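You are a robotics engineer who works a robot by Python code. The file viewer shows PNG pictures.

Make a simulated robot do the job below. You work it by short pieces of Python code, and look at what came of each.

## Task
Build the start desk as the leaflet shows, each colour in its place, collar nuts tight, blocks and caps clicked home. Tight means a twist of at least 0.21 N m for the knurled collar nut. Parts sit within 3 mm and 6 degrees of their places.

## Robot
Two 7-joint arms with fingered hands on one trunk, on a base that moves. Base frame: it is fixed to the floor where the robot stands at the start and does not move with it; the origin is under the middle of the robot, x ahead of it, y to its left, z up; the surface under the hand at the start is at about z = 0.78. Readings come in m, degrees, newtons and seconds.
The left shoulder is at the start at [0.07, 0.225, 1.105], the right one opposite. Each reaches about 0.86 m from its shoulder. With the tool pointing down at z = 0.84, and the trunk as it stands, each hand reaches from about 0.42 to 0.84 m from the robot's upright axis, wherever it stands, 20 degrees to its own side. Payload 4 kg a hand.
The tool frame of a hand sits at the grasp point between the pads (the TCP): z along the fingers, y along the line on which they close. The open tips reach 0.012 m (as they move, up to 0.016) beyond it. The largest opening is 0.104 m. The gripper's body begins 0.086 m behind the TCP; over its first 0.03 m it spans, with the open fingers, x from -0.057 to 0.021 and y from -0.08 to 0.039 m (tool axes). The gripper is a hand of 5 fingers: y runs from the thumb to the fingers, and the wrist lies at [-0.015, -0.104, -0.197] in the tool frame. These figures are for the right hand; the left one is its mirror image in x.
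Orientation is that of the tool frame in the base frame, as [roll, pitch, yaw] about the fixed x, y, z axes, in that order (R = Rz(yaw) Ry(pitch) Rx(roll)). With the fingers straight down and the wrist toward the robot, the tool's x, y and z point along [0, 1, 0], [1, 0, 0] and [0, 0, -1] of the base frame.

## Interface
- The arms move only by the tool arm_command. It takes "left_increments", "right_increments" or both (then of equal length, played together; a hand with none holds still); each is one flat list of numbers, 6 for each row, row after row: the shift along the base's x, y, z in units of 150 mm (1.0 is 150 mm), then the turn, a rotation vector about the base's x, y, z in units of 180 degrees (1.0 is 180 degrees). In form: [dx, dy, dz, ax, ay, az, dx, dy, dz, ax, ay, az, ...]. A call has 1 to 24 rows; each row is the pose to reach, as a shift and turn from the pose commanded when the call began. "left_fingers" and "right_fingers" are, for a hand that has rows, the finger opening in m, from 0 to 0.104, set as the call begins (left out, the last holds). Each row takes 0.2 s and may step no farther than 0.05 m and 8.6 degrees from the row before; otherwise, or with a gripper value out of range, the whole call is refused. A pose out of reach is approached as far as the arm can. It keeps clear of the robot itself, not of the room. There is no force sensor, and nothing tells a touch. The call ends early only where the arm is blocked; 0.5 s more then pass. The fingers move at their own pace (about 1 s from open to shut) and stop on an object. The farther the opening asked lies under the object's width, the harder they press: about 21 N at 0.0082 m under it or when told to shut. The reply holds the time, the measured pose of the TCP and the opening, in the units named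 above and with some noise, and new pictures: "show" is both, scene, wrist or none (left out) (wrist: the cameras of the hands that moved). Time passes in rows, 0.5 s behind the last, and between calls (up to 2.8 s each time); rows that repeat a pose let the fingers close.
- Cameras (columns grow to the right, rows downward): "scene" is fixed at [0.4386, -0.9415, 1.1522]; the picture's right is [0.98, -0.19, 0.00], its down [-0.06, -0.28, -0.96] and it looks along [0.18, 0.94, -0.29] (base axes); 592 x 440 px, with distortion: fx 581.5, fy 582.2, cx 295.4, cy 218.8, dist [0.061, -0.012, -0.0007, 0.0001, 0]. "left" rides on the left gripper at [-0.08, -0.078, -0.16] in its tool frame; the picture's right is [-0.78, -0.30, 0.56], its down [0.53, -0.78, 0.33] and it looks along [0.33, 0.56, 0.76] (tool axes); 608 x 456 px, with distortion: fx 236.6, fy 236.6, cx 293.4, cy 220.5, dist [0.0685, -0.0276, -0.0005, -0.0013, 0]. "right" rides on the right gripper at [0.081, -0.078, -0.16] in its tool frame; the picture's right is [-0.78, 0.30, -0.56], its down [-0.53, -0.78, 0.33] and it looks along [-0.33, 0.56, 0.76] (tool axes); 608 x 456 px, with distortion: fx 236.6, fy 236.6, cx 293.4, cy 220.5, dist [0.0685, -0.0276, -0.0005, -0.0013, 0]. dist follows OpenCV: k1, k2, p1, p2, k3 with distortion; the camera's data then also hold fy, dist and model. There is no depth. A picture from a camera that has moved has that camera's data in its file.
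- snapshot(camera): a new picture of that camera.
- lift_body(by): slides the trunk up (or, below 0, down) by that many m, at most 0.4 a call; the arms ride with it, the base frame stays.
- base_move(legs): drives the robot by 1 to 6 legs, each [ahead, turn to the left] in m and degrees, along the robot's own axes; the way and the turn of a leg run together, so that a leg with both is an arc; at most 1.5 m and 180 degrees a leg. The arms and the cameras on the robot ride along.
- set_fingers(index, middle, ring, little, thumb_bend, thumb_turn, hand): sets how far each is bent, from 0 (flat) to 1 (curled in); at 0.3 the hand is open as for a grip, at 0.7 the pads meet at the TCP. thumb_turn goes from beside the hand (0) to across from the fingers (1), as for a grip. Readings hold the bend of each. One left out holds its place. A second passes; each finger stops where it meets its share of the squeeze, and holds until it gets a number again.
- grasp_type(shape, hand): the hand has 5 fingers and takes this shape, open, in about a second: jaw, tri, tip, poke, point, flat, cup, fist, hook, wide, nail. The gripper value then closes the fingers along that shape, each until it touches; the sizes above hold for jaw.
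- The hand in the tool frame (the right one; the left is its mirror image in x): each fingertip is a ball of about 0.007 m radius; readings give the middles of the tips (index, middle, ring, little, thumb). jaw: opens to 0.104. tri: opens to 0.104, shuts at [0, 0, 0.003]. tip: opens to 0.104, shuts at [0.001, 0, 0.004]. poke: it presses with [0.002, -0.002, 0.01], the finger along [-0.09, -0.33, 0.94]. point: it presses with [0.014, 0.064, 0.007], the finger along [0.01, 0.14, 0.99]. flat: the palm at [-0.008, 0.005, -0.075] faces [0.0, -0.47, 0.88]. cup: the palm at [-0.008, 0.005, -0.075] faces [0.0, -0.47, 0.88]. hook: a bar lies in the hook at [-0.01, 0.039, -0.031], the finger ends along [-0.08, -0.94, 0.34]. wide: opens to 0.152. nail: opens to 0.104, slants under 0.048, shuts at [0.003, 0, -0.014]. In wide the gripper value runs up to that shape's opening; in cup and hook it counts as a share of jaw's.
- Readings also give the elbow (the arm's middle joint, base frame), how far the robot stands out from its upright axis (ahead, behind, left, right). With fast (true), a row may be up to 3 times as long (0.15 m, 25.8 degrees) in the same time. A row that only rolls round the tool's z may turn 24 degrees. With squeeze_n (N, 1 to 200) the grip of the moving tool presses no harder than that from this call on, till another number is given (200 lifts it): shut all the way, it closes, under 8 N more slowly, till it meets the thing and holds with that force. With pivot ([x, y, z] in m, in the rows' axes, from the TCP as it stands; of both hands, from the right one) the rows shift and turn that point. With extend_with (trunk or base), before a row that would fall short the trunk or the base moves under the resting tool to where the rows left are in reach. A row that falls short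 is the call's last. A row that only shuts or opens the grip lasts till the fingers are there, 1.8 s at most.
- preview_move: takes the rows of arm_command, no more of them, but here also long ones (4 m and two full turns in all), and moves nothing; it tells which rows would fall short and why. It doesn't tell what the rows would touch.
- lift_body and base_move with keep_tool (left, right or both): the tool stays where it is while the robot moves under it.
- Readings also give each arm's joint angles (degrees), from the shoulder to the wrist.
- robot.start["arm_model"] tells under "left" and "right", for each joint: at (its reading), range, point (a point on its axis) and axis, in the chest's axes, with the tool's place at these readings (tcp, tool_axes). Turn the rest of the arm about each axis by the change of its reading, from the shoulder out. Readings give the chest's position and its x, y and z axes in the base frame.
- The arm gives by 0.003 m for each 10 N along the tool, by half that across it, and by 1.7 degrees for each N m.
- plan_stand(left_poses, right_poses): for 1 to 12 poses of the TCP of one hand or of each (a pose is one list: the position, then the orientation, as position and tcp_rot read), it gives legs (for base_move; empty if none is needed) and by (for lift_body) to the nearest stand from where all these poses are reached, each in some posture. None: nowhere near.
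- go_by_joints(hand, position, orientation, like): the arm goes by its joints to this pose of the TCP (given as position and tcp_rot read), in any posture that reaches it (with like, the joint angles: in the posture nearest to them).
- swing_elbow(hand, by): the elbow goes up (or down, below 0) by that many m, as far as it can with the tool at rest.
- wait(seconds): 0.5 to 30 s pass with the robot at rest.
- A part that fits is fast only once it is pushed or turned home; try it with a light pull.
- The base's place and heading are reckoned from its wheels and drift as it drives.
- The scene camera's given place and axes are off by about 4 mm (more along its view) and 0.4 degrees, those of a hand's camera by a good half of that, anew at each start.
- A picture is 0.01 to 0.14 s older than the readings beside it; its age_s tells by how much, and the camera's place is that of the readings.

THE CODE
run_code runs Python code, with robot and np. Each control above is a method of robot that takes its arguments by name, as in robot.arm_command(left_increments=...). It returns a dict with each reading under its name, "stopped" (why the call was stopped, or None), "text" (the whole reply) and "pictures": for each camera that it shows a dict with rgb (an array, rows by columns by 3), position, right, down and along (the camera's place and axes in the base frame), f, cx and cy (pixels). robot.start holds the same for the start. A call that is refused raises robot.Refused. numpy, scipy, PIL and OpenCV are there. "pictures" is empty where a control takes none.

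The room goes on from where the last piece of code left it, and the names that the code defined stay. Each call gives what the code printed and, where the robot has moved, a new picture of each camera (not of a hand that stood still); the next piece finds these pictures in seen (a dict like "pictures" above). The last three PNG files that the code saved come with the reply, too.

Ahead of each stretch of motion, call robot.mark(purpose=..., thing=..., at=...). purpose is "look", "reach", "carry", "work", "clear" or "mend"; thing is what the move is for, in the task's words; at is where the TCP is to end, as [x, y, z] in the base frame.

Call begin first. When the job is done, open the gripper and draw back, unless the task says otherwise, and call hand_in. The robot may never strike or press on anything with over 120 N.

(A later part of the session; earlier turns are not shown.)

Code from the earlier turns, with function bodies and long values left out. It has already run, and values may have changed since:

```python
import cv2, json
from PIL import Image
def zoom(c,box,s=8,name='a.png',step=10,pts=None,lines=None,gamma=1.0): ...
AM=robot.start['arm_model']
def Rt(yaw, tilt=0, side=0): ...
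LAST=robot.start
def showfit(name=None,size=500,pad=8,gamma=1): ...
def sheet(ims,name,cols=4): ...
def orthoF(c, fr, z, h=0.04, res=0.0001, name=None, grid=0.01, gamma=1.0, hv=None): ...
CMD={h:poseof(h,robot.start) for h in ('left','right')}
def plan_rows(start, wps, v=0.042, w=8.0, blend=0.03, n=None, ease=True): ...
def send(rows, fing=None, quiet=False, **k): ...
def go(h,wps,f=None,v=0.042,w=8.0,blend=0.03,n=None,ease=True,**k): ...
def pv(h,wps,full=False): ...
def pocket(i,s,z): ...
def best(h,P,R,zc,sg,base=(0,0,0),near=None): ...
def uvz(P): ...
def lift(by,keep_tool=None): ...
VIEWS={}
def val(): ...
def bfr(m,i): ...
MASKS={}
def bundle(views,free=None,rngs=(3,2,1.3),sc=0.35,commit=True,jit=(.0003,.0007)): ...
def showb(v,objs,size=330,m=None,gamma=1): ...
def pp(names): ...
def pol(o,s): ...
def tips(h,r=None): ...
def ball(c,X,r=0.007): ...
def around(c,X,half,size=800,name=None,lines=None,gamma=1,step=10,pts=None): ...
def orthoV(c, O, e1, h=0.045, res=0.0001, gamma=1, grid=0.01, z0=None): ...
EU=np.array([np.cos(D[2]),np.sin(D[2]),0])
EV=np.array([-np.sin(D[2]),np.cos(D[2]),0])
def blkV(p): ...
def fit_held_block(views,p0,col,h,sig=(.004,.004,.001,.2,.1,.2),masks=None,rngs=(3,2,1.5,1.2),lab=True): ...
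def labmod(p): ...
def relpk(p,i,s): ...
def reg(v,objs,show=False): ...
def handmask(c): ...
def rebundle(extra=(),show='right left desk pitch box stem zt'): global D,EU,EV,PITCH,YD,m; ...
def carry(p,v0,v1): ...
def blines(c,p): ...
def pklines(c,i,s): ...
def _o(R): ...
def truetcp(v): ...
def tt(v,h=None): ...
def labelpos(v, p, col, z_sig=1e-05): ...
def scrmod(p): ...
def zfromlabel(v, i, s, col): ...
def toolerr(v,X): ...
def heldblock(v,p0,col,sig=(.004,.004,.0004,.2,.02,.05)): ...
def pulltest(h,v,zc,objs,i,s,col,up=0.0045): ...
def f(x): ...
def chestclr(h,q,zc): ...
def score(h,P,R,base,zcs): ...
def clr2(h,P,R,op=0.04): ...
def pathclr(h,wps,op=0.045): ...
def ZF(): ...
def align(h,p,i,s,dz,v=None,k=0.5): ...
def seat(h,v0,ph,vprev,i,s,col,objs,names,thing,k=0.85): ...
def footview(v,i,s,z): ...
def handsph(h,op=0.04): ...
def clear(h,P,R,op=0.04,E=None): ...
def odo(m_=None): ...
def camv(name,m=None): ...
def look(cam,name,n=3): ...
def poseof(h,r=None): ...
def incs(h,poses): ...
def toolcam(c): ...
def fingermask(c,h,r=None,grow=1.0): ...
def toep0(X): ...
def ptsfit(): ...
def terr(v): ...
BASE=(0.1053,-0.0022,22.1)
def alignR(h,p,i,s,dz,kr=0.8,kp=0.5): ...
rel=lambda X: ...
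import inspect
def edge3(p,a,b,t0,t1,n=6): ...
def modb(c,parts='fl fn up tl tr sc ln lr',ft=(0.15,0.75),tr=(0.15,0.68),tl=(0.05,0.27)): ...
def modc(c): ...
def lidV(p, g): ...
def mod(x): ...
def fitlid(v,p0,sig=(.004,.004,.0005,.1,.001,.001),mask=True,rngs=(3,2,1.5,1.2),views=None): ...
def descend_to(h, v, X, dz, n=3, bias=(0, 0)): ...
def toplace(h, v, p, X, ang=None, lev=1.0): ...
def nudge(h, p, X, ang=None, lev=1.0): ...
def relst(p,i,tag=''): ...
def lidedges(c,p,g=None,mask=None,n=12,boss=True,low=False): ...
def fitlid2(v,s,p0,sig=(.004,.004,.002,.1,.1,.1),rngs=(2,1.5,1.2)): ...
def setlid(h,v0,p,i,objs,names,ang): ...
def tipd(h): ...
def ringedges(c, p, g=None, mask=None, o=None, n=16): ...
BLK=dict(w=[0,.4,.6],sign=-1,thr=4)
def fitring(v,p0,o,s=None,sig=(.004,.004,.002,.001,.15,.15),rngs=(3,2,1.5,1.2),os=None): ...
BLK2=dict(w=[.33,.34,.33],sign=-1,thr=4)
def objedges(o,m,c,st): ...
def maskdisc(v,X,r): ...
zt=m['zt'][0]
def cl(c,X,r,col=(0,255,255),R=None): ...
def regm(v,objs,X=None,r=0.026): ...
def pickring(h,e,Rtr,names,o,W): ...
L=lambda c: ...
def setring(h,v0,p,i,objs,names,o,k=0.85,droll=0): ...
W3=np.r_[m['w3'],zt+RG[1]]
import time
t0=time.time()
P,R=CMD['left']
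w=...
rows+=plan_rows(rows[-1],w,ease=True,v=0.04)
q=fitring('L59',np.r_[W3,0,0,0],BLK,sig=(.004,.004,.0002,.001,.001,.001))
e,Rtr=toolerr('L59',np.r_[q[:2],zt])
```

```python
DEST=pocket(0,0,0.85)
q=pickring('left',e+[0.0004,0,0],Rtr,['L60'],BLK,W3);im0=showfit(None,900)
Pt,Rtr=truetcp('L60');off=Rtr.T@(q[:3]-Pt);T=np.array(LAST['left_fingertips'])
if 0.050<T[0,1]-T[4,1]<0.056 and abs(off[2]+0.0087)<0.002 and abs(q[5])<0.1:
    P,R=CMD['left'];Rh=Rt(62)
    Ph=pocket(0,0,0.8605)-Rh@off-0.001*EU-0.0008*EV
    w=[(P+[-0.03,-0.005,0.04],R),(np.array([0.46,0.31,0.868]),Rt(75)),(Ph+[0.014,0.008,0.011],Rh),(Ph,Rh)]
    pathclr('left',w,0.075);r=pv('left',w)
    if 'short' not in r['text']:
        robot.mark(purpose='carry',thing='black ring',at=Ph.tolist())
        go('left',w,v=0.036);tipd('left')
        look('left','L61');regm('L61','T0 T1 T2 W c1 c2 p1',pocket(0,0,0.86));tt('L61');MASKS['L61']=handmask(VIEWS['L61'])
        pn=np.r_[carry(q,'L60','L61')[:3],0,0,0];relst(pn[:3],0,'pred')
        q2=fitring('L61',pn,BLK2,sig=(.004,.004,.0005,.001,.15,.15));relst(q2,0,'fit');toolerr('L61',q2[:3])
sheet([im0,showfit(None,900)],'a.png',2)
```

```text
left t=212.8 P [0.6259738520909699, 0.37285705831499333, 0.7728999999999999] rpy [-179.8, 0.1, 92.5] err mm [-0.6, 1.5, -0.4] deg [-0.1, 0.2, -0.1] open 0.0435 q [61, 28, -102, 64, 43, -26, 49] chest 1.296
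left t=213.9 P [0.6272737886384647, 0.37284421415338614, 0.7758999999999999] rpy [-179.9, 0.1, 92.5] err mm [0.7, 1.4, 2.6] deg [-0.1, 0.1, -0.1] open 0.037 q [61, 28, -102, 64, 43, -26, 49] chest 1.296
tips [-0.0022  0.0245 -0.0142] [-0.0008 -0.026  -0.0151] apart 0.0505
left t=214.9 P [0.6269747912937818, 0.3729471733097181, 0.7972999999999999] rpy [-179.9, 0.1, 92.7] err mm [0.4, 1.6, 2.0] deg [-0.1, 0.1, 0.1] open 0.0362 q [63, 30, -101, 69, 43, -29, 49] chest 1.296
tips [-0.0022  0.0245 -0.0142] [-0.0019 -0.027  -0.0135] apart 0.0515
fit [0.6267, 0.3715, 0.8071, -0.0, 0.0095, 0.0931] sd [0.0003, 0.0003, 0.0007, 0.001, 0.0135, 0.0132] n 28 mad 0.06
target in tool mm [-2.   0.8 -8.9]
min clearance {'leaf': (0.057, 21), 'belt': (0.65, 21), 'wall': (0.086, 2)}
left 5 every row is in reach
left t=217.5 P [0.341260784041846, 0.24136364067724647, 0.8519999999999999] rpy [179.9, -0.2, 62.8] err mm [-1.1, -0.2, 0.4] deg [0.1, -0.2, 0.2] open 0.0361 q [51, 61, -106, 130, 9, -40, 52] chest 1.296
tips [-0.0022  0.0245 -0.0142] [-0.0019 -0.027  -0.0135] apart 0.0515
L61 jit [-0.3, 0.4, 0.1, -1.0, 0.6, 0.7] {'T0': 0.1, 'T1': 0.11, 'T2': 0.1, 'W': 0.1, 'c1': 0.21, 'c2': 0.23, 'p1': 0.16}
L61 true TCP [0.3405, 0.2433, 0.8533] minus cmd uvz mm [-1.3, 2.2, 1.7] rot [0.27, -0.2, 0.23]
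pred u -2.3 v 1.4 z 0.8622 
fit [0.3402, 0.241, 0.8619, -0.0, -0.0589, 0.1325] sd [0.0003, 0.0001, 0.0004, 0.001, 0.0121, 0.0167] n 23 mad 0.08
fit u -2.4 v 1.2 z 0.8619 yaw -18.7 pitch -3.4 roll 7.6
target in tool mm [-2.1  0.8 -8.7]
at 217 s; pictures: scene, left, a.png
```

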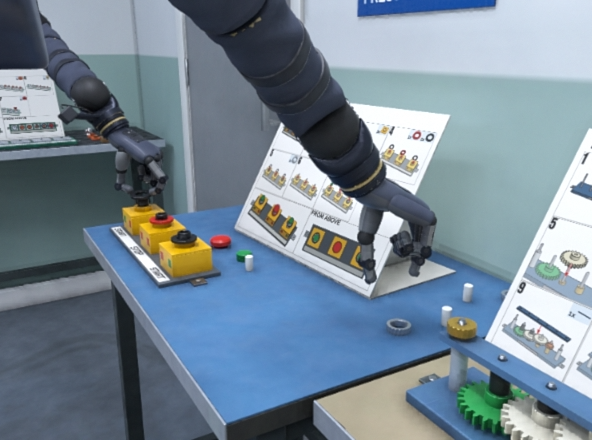

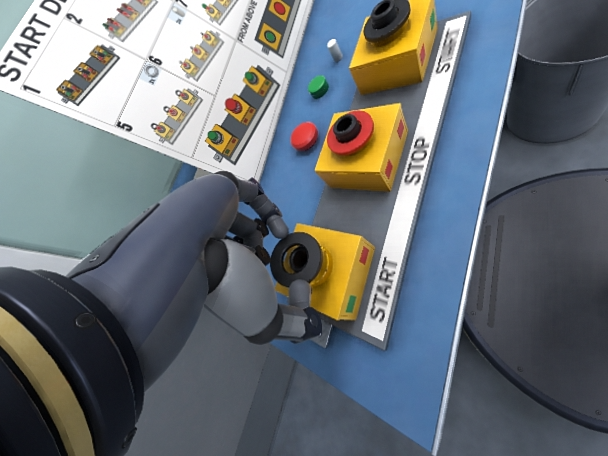

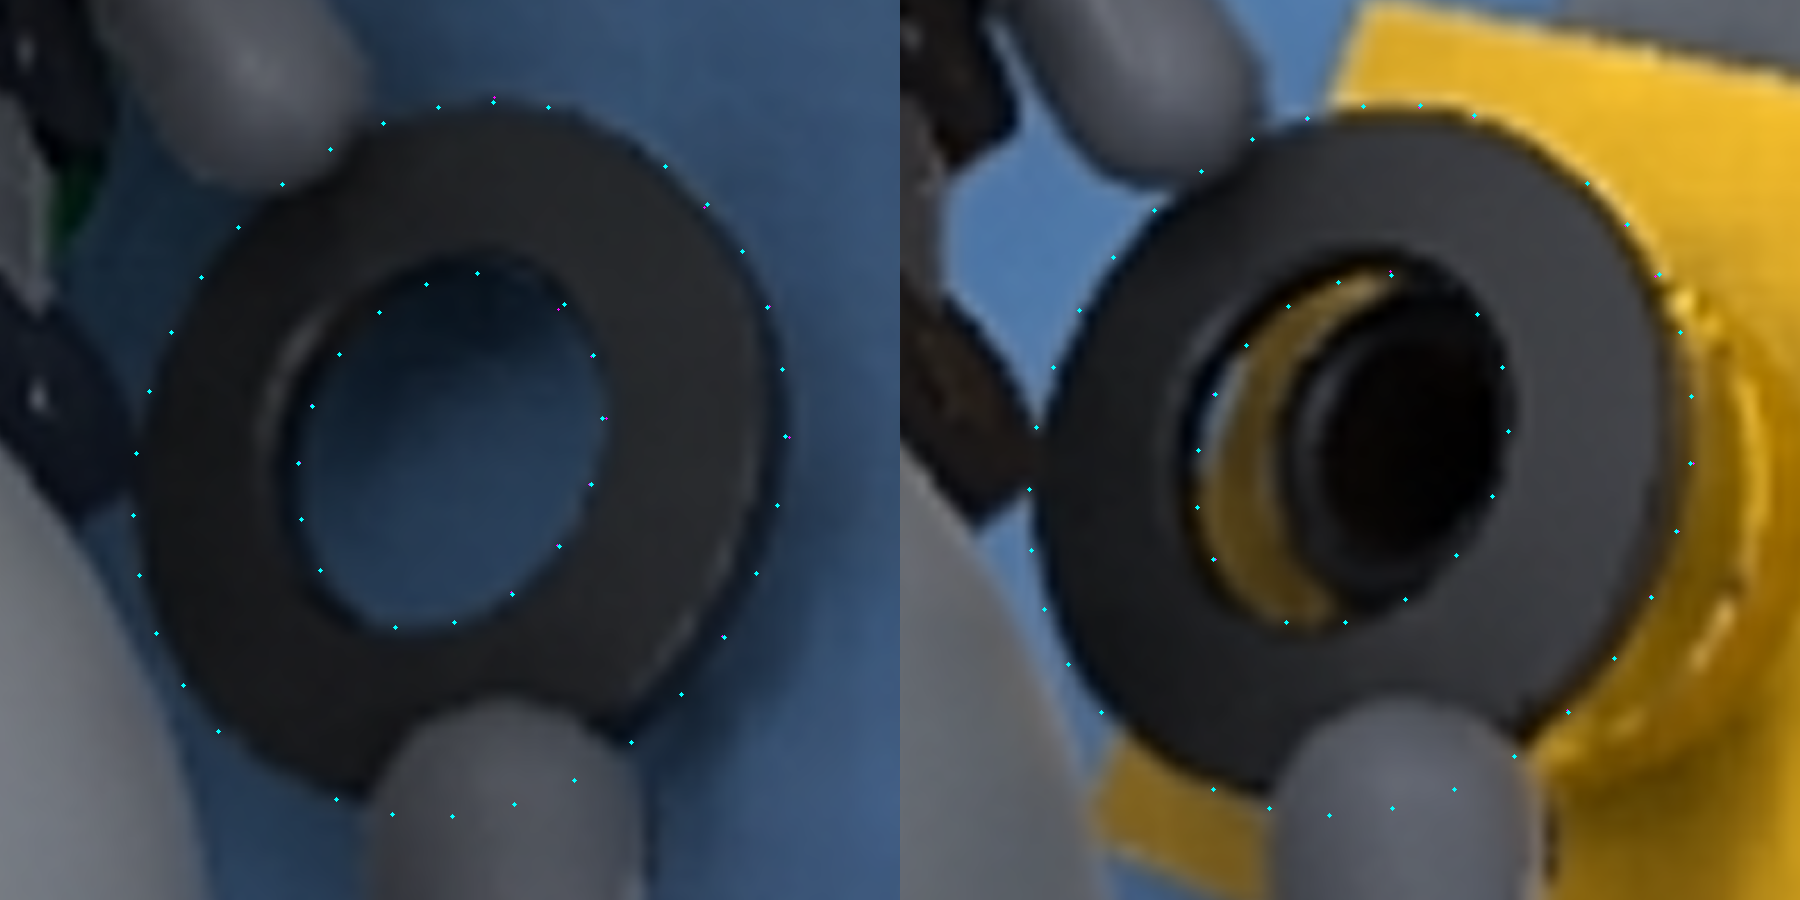

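```python
ESS={'left':0.0006*EU+0.0012*EV,'right':0.001*EU+0.0012*EV}
def expect(h,v,p,k=0.7):
    # where the held thing would be once the arm has settled to its usual tracking error
    e=terr(v);p=p.copy();p[:2]+=k*(ESS[h]-e)[:2];return p
setring('left','L61',expect('left','L61',q2),0,'T0 T1 T2 W c1 c2 p1',['L62','L63','S38'],BLK2,k=1.0,droll=-0.04)
```

```text
left t=218.4 P [0.34277553101388675, 0.24284874727634753, 0.8436999999999999] rpy [-179.9, 2.5, 62.5] err mm [-0.6, 1.8, 3.2] deg [-0.1, 0.2, -0.1] open 0.0361 q [51, 60, -106, 127, 12, -36, 50] chest 1.296
L62 jit [0.7, -0.2, -0.4, -0.6, 2.1, 0.8] {'T0': 0.08, 'T1': 0.11, 'T2': 0.09, 'W': 0.09, 'c1': 0.12, 'c2': 0.24, 'p1': 0.16}
L62 true TCP [0.3419, 0.2429, 0.8422] minus cmd uvz mm [-0.8, 2.2, 1.7] rot [-0.25, 0.18, -0.15]
pred u 0.5 v -0.0 z 0.8509 
fit [0.3435, 0.2411, 0.8505, 0.0, 0.0641, 0.0357] sd [0.0006, 0.0001, 0.0008, 0.001, 0.0142, 0.0174] n 20 mad 0.19
fit u 0.8 v 0.3 z 0.8505 yaw -18.7 pitch 3.7 roll 2.0
left t=219.0 P [0.34547836326520825, 0.24312205629781602, 0.8328999999999999] rpy [-179.8, 2.5, 62.5] err mm [2.4, 2.1, 1.7] deg [-0.1, 0.3, -0.1] open 0.0361 q [52, 60, -108, 126, 11, -35, 52] chest 1.293
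L63 jit [1.0, -0.4, -1.1, 1.5, 3.7, 0.6] {'T0': 0.07, 'T1': 0.11, 'T2': 0.08, 'W': 0.12, 'c1': 0.17, 'c2': 0.36, 'p1': 0.19}
L63 true TCP [0.343, 0.2434, 0.8335] minus cmd uvz mm [0.7, 2.3, 2.3] rot [-0.21, 0.22, -0.15]
pred u 1.7 v 0.1 z 0.8422
at 219 s; pictures: scene, left, a.png
```

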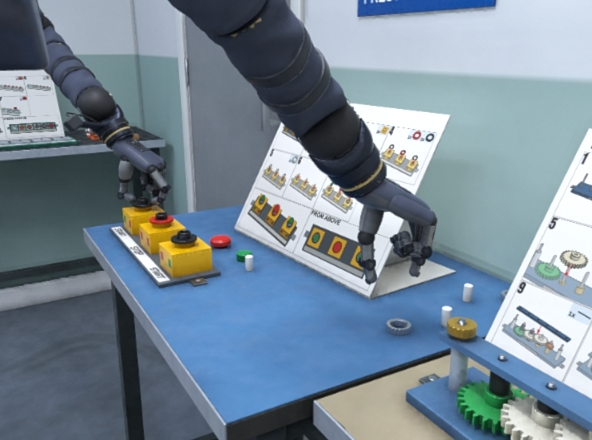

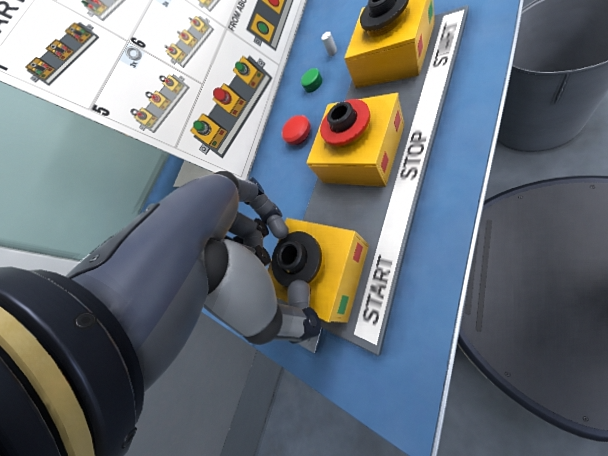

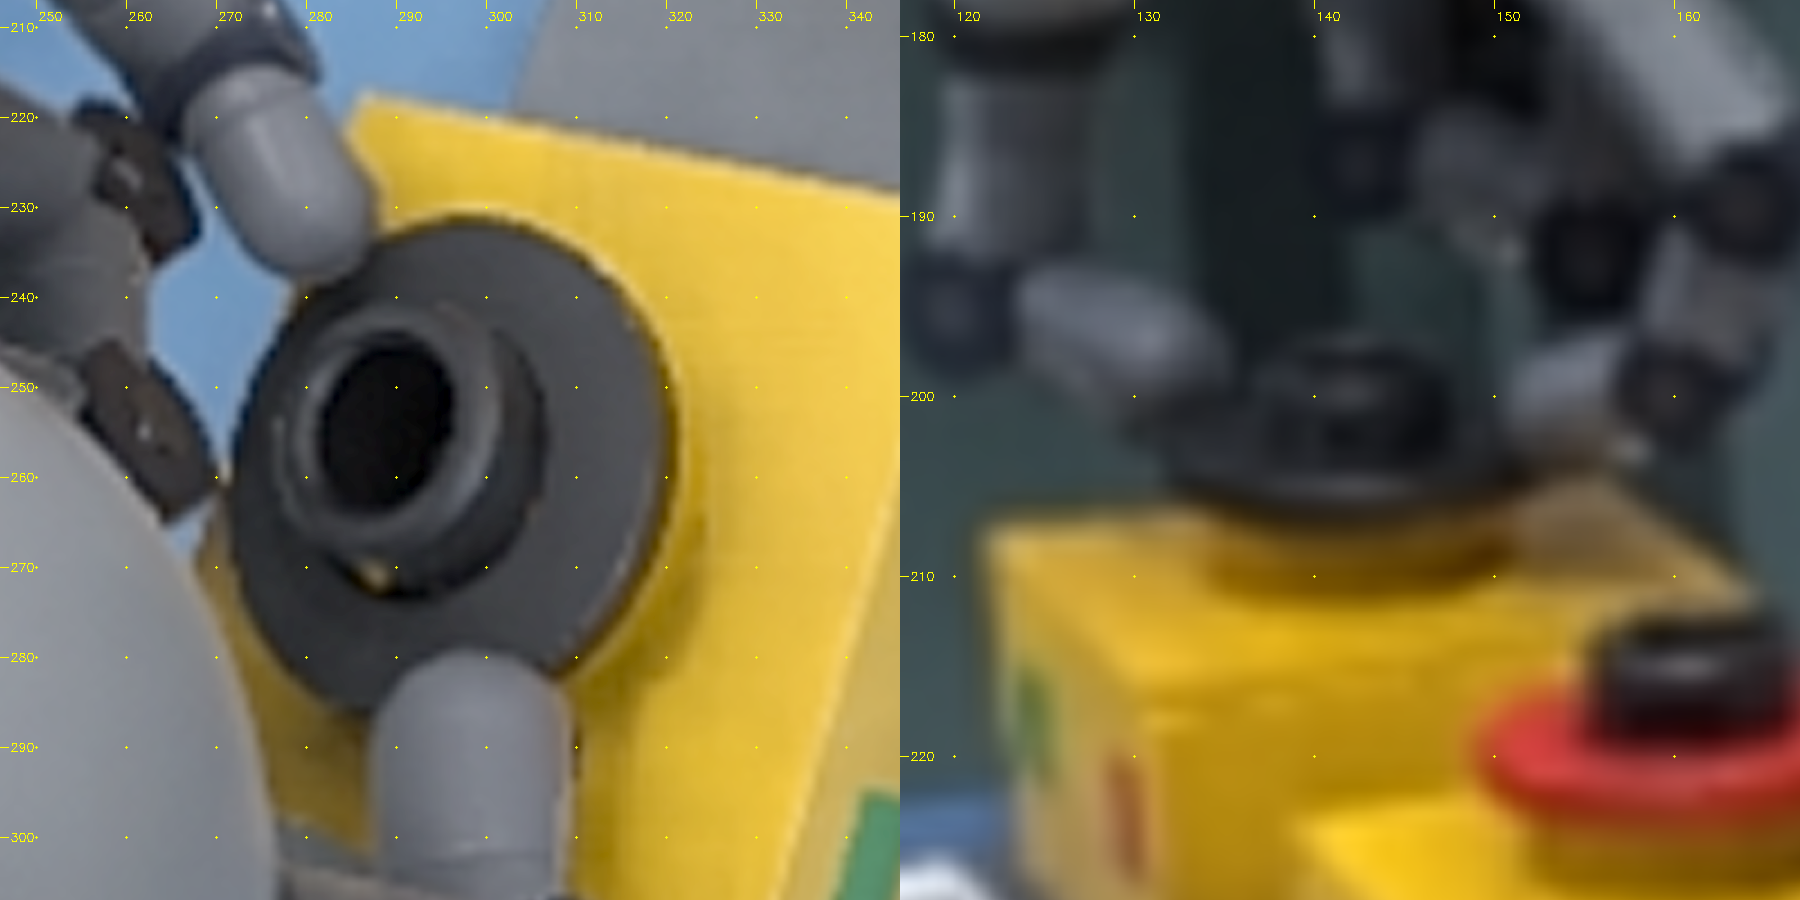

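```python
m=val();look('scene','S39',16);look('right','R61',6)
sheet([around(camv('L60'),[*m['n3'],0.785],24,size=900,gamma=0.7),around(camv('R61'),[*m['n1'],0.785],24,size=900,gamma=0.8),around(camv('S39'),[*m['n1'],0.785],18,size=900),around(camv('L54'),[0.56,0.20,0.83],70,size=900)],'a.png',2)
zoom(camv('L54'),(380,30,480,130),9,'b.png');
```

```text
at 219 s; pictures: a.png, b.png
```

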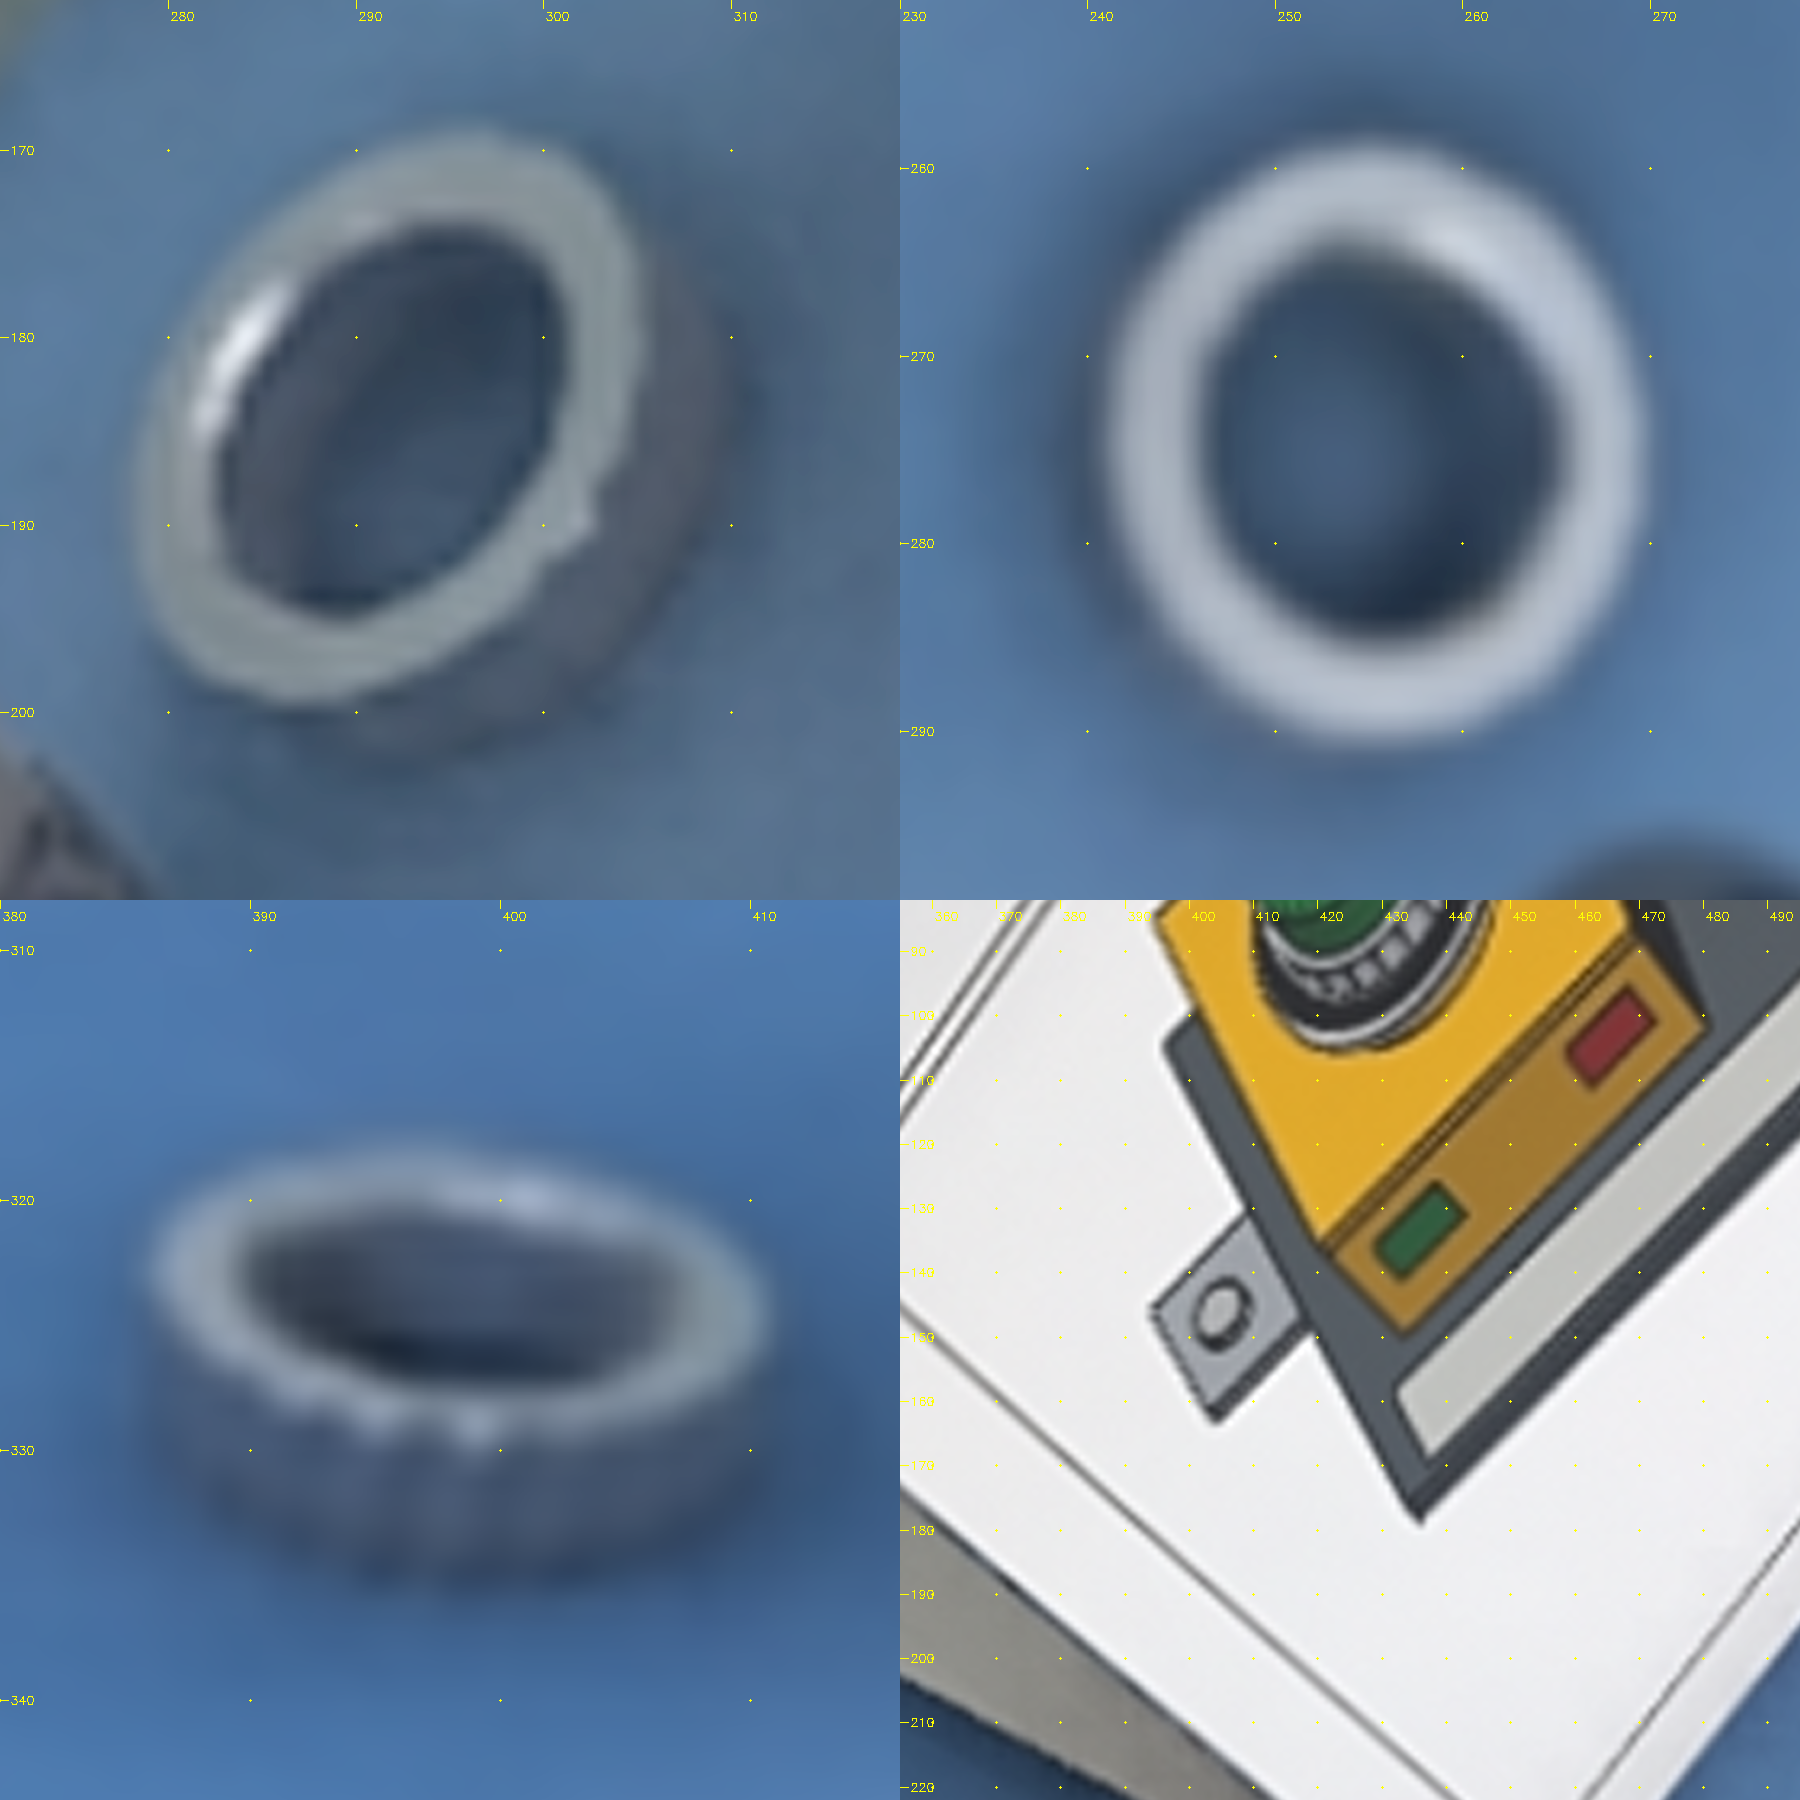

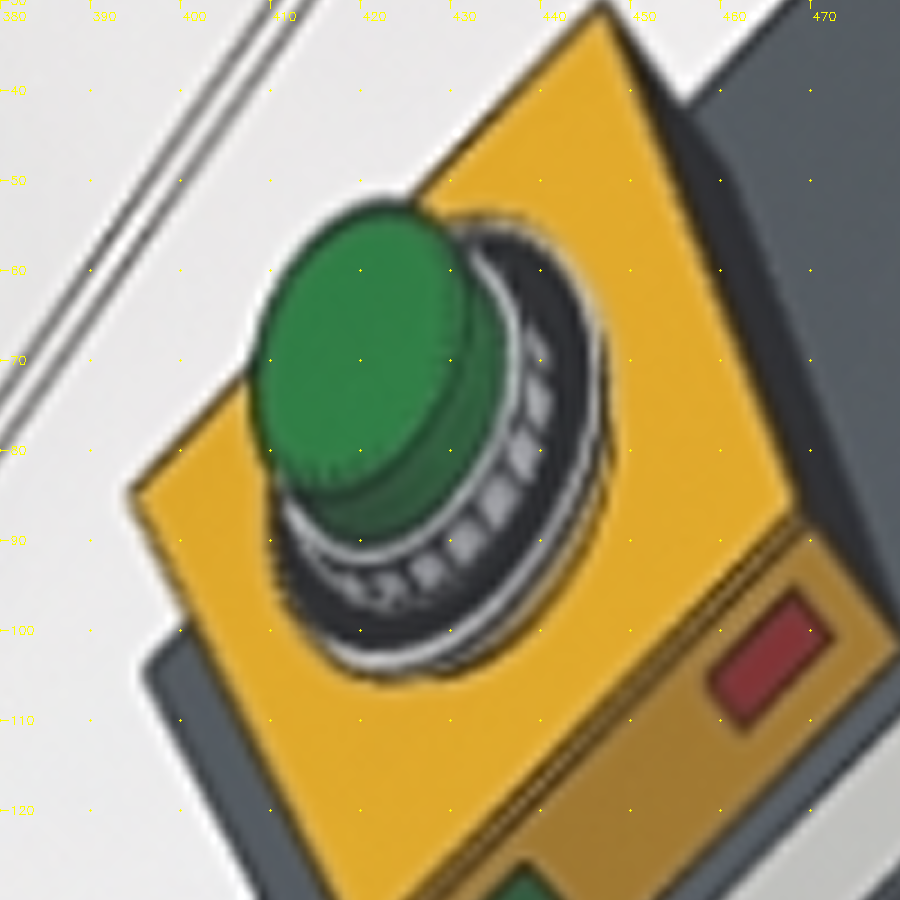

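```python
c=camv('L60');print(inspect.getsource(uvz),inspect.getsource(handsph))
u0=uvz(np.r_[m['n3'],zt][None])[0];print('n3',u0,'c3',uvz(np.r_[m['c3'],zt][None])[0],'n2',uvz(np.r_[m['n2'],zt][None])[0])
im=orthoF(c,[*m['n3'],np.radians(18.4)],zt,h=0.11,res=0.00022,grid=0.02,gamma=0.7)
im2=orthoF(camv('R61'),[*m['n2'],np.radians(18.4)],zt,h=0.11,res=0.00022,grid=0.02,gamma=0.7)
sheet([im,im2],'a.png',2)
zoom(c,(200,0,520,240),4,'b.png',gamma=0.7,step=20);
```

```text
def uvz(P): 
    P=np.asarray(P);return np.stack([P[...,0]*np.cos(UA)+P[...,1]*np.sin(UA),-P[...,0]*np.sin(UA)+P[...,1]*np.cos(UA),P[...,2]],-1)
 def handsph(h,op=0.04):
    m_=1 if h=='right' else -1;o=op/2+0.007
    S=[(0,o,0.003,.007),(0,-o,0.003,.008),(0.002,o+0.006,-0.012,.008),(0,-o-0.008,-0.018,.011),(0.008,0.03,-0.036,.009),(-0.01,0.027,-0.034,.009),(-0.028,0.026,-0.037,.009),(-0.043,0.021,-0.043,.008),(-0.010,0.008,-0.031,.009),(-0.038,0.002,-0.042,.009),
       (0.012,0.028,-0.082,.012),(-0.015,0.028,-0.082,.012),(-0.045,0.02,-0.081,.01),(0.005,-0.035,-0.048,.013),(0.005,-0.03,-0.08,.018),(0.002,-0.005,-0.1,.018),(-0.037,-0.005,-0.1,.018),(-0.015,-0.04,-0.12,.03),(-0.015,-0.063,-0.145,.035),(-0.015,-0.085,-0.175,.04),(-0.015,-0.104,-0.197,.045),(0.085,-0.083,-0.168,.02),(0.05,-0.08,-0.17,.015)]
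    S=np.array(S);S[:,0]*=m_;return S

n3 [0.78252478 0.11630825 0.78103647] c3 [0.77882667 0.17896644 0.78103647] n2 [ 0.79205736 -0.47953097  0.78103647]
at 219 s; pictures: a.png, b.png
```

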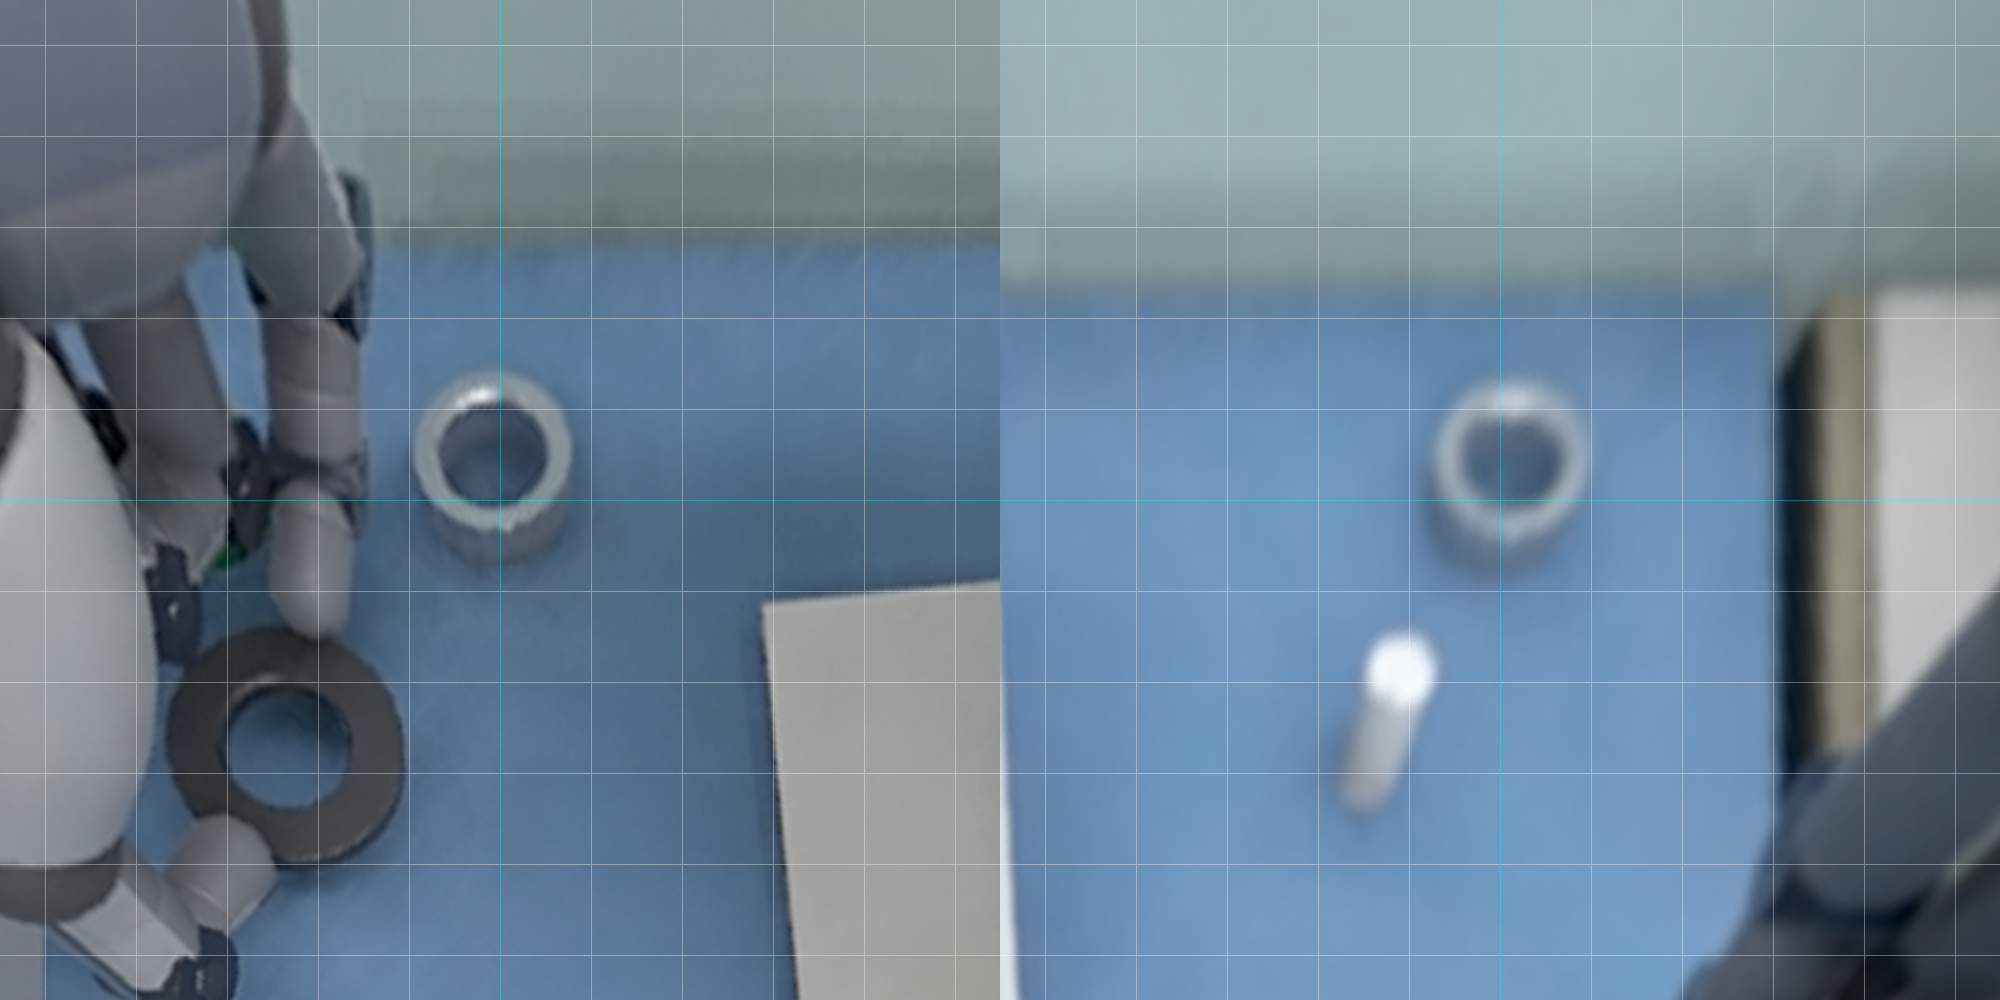

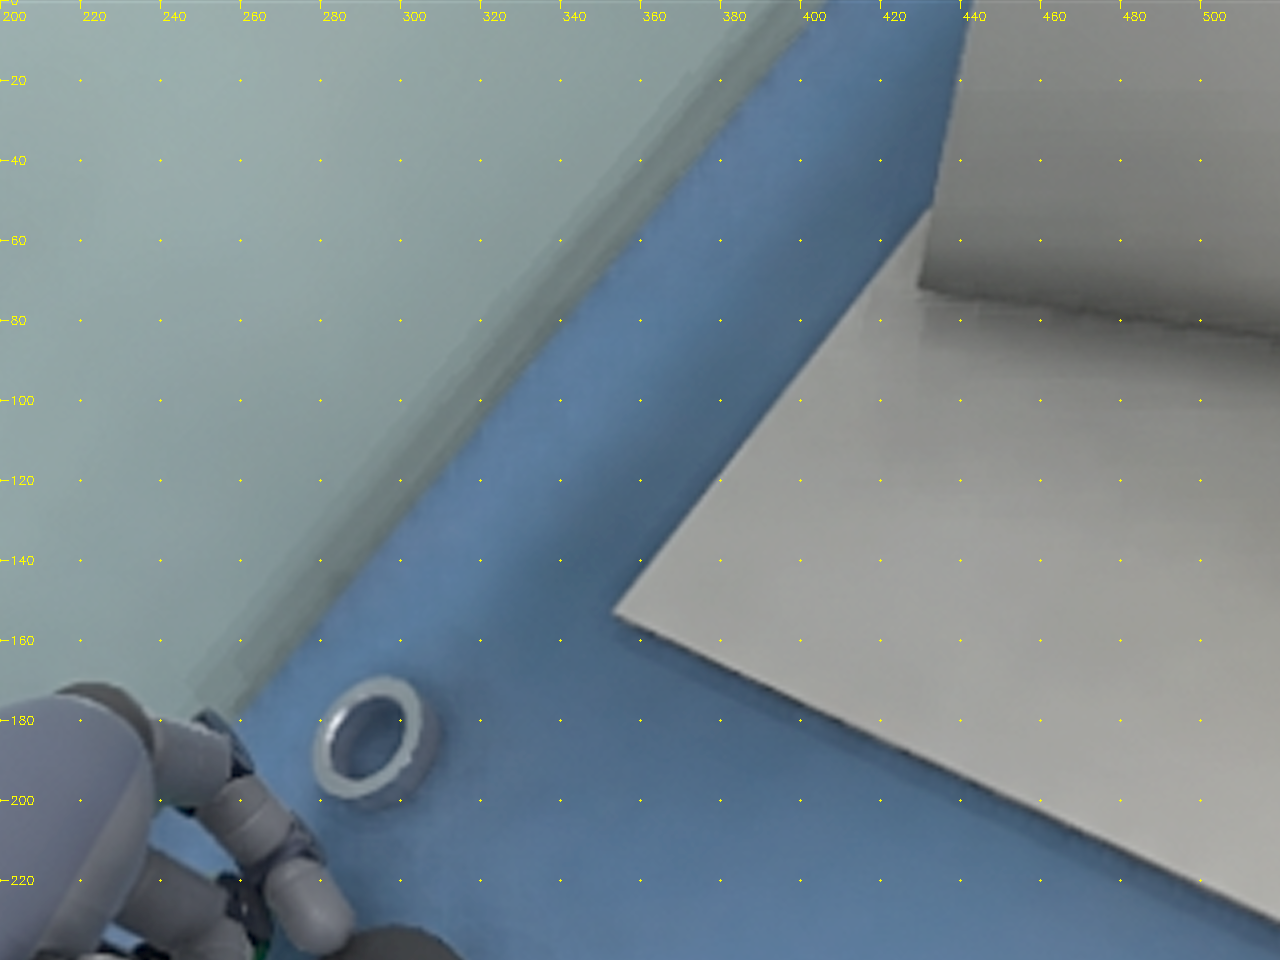

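```python
names=[v for v in ('R0','R1','L0','L1','R39','R53','R46','R54','R61','L40','L54','R42') if v in VIEWS]
ims=[]
for v in names:
    im=VIEWS[v]['rgb'].copy();cv2.putText(im,v,(10,30),0,1,(255,0,255),2);ims.append(im)
Image.fromarray(np.vstack([np.hstack(ims[i:i+3]) for i in range(0,12,3)])).save('a.png')
zoom(camv('S39'),(280,0,592,200),5,'b.png',step=20);
```

```text
at 219 s; pictures: a.png, b.png
```

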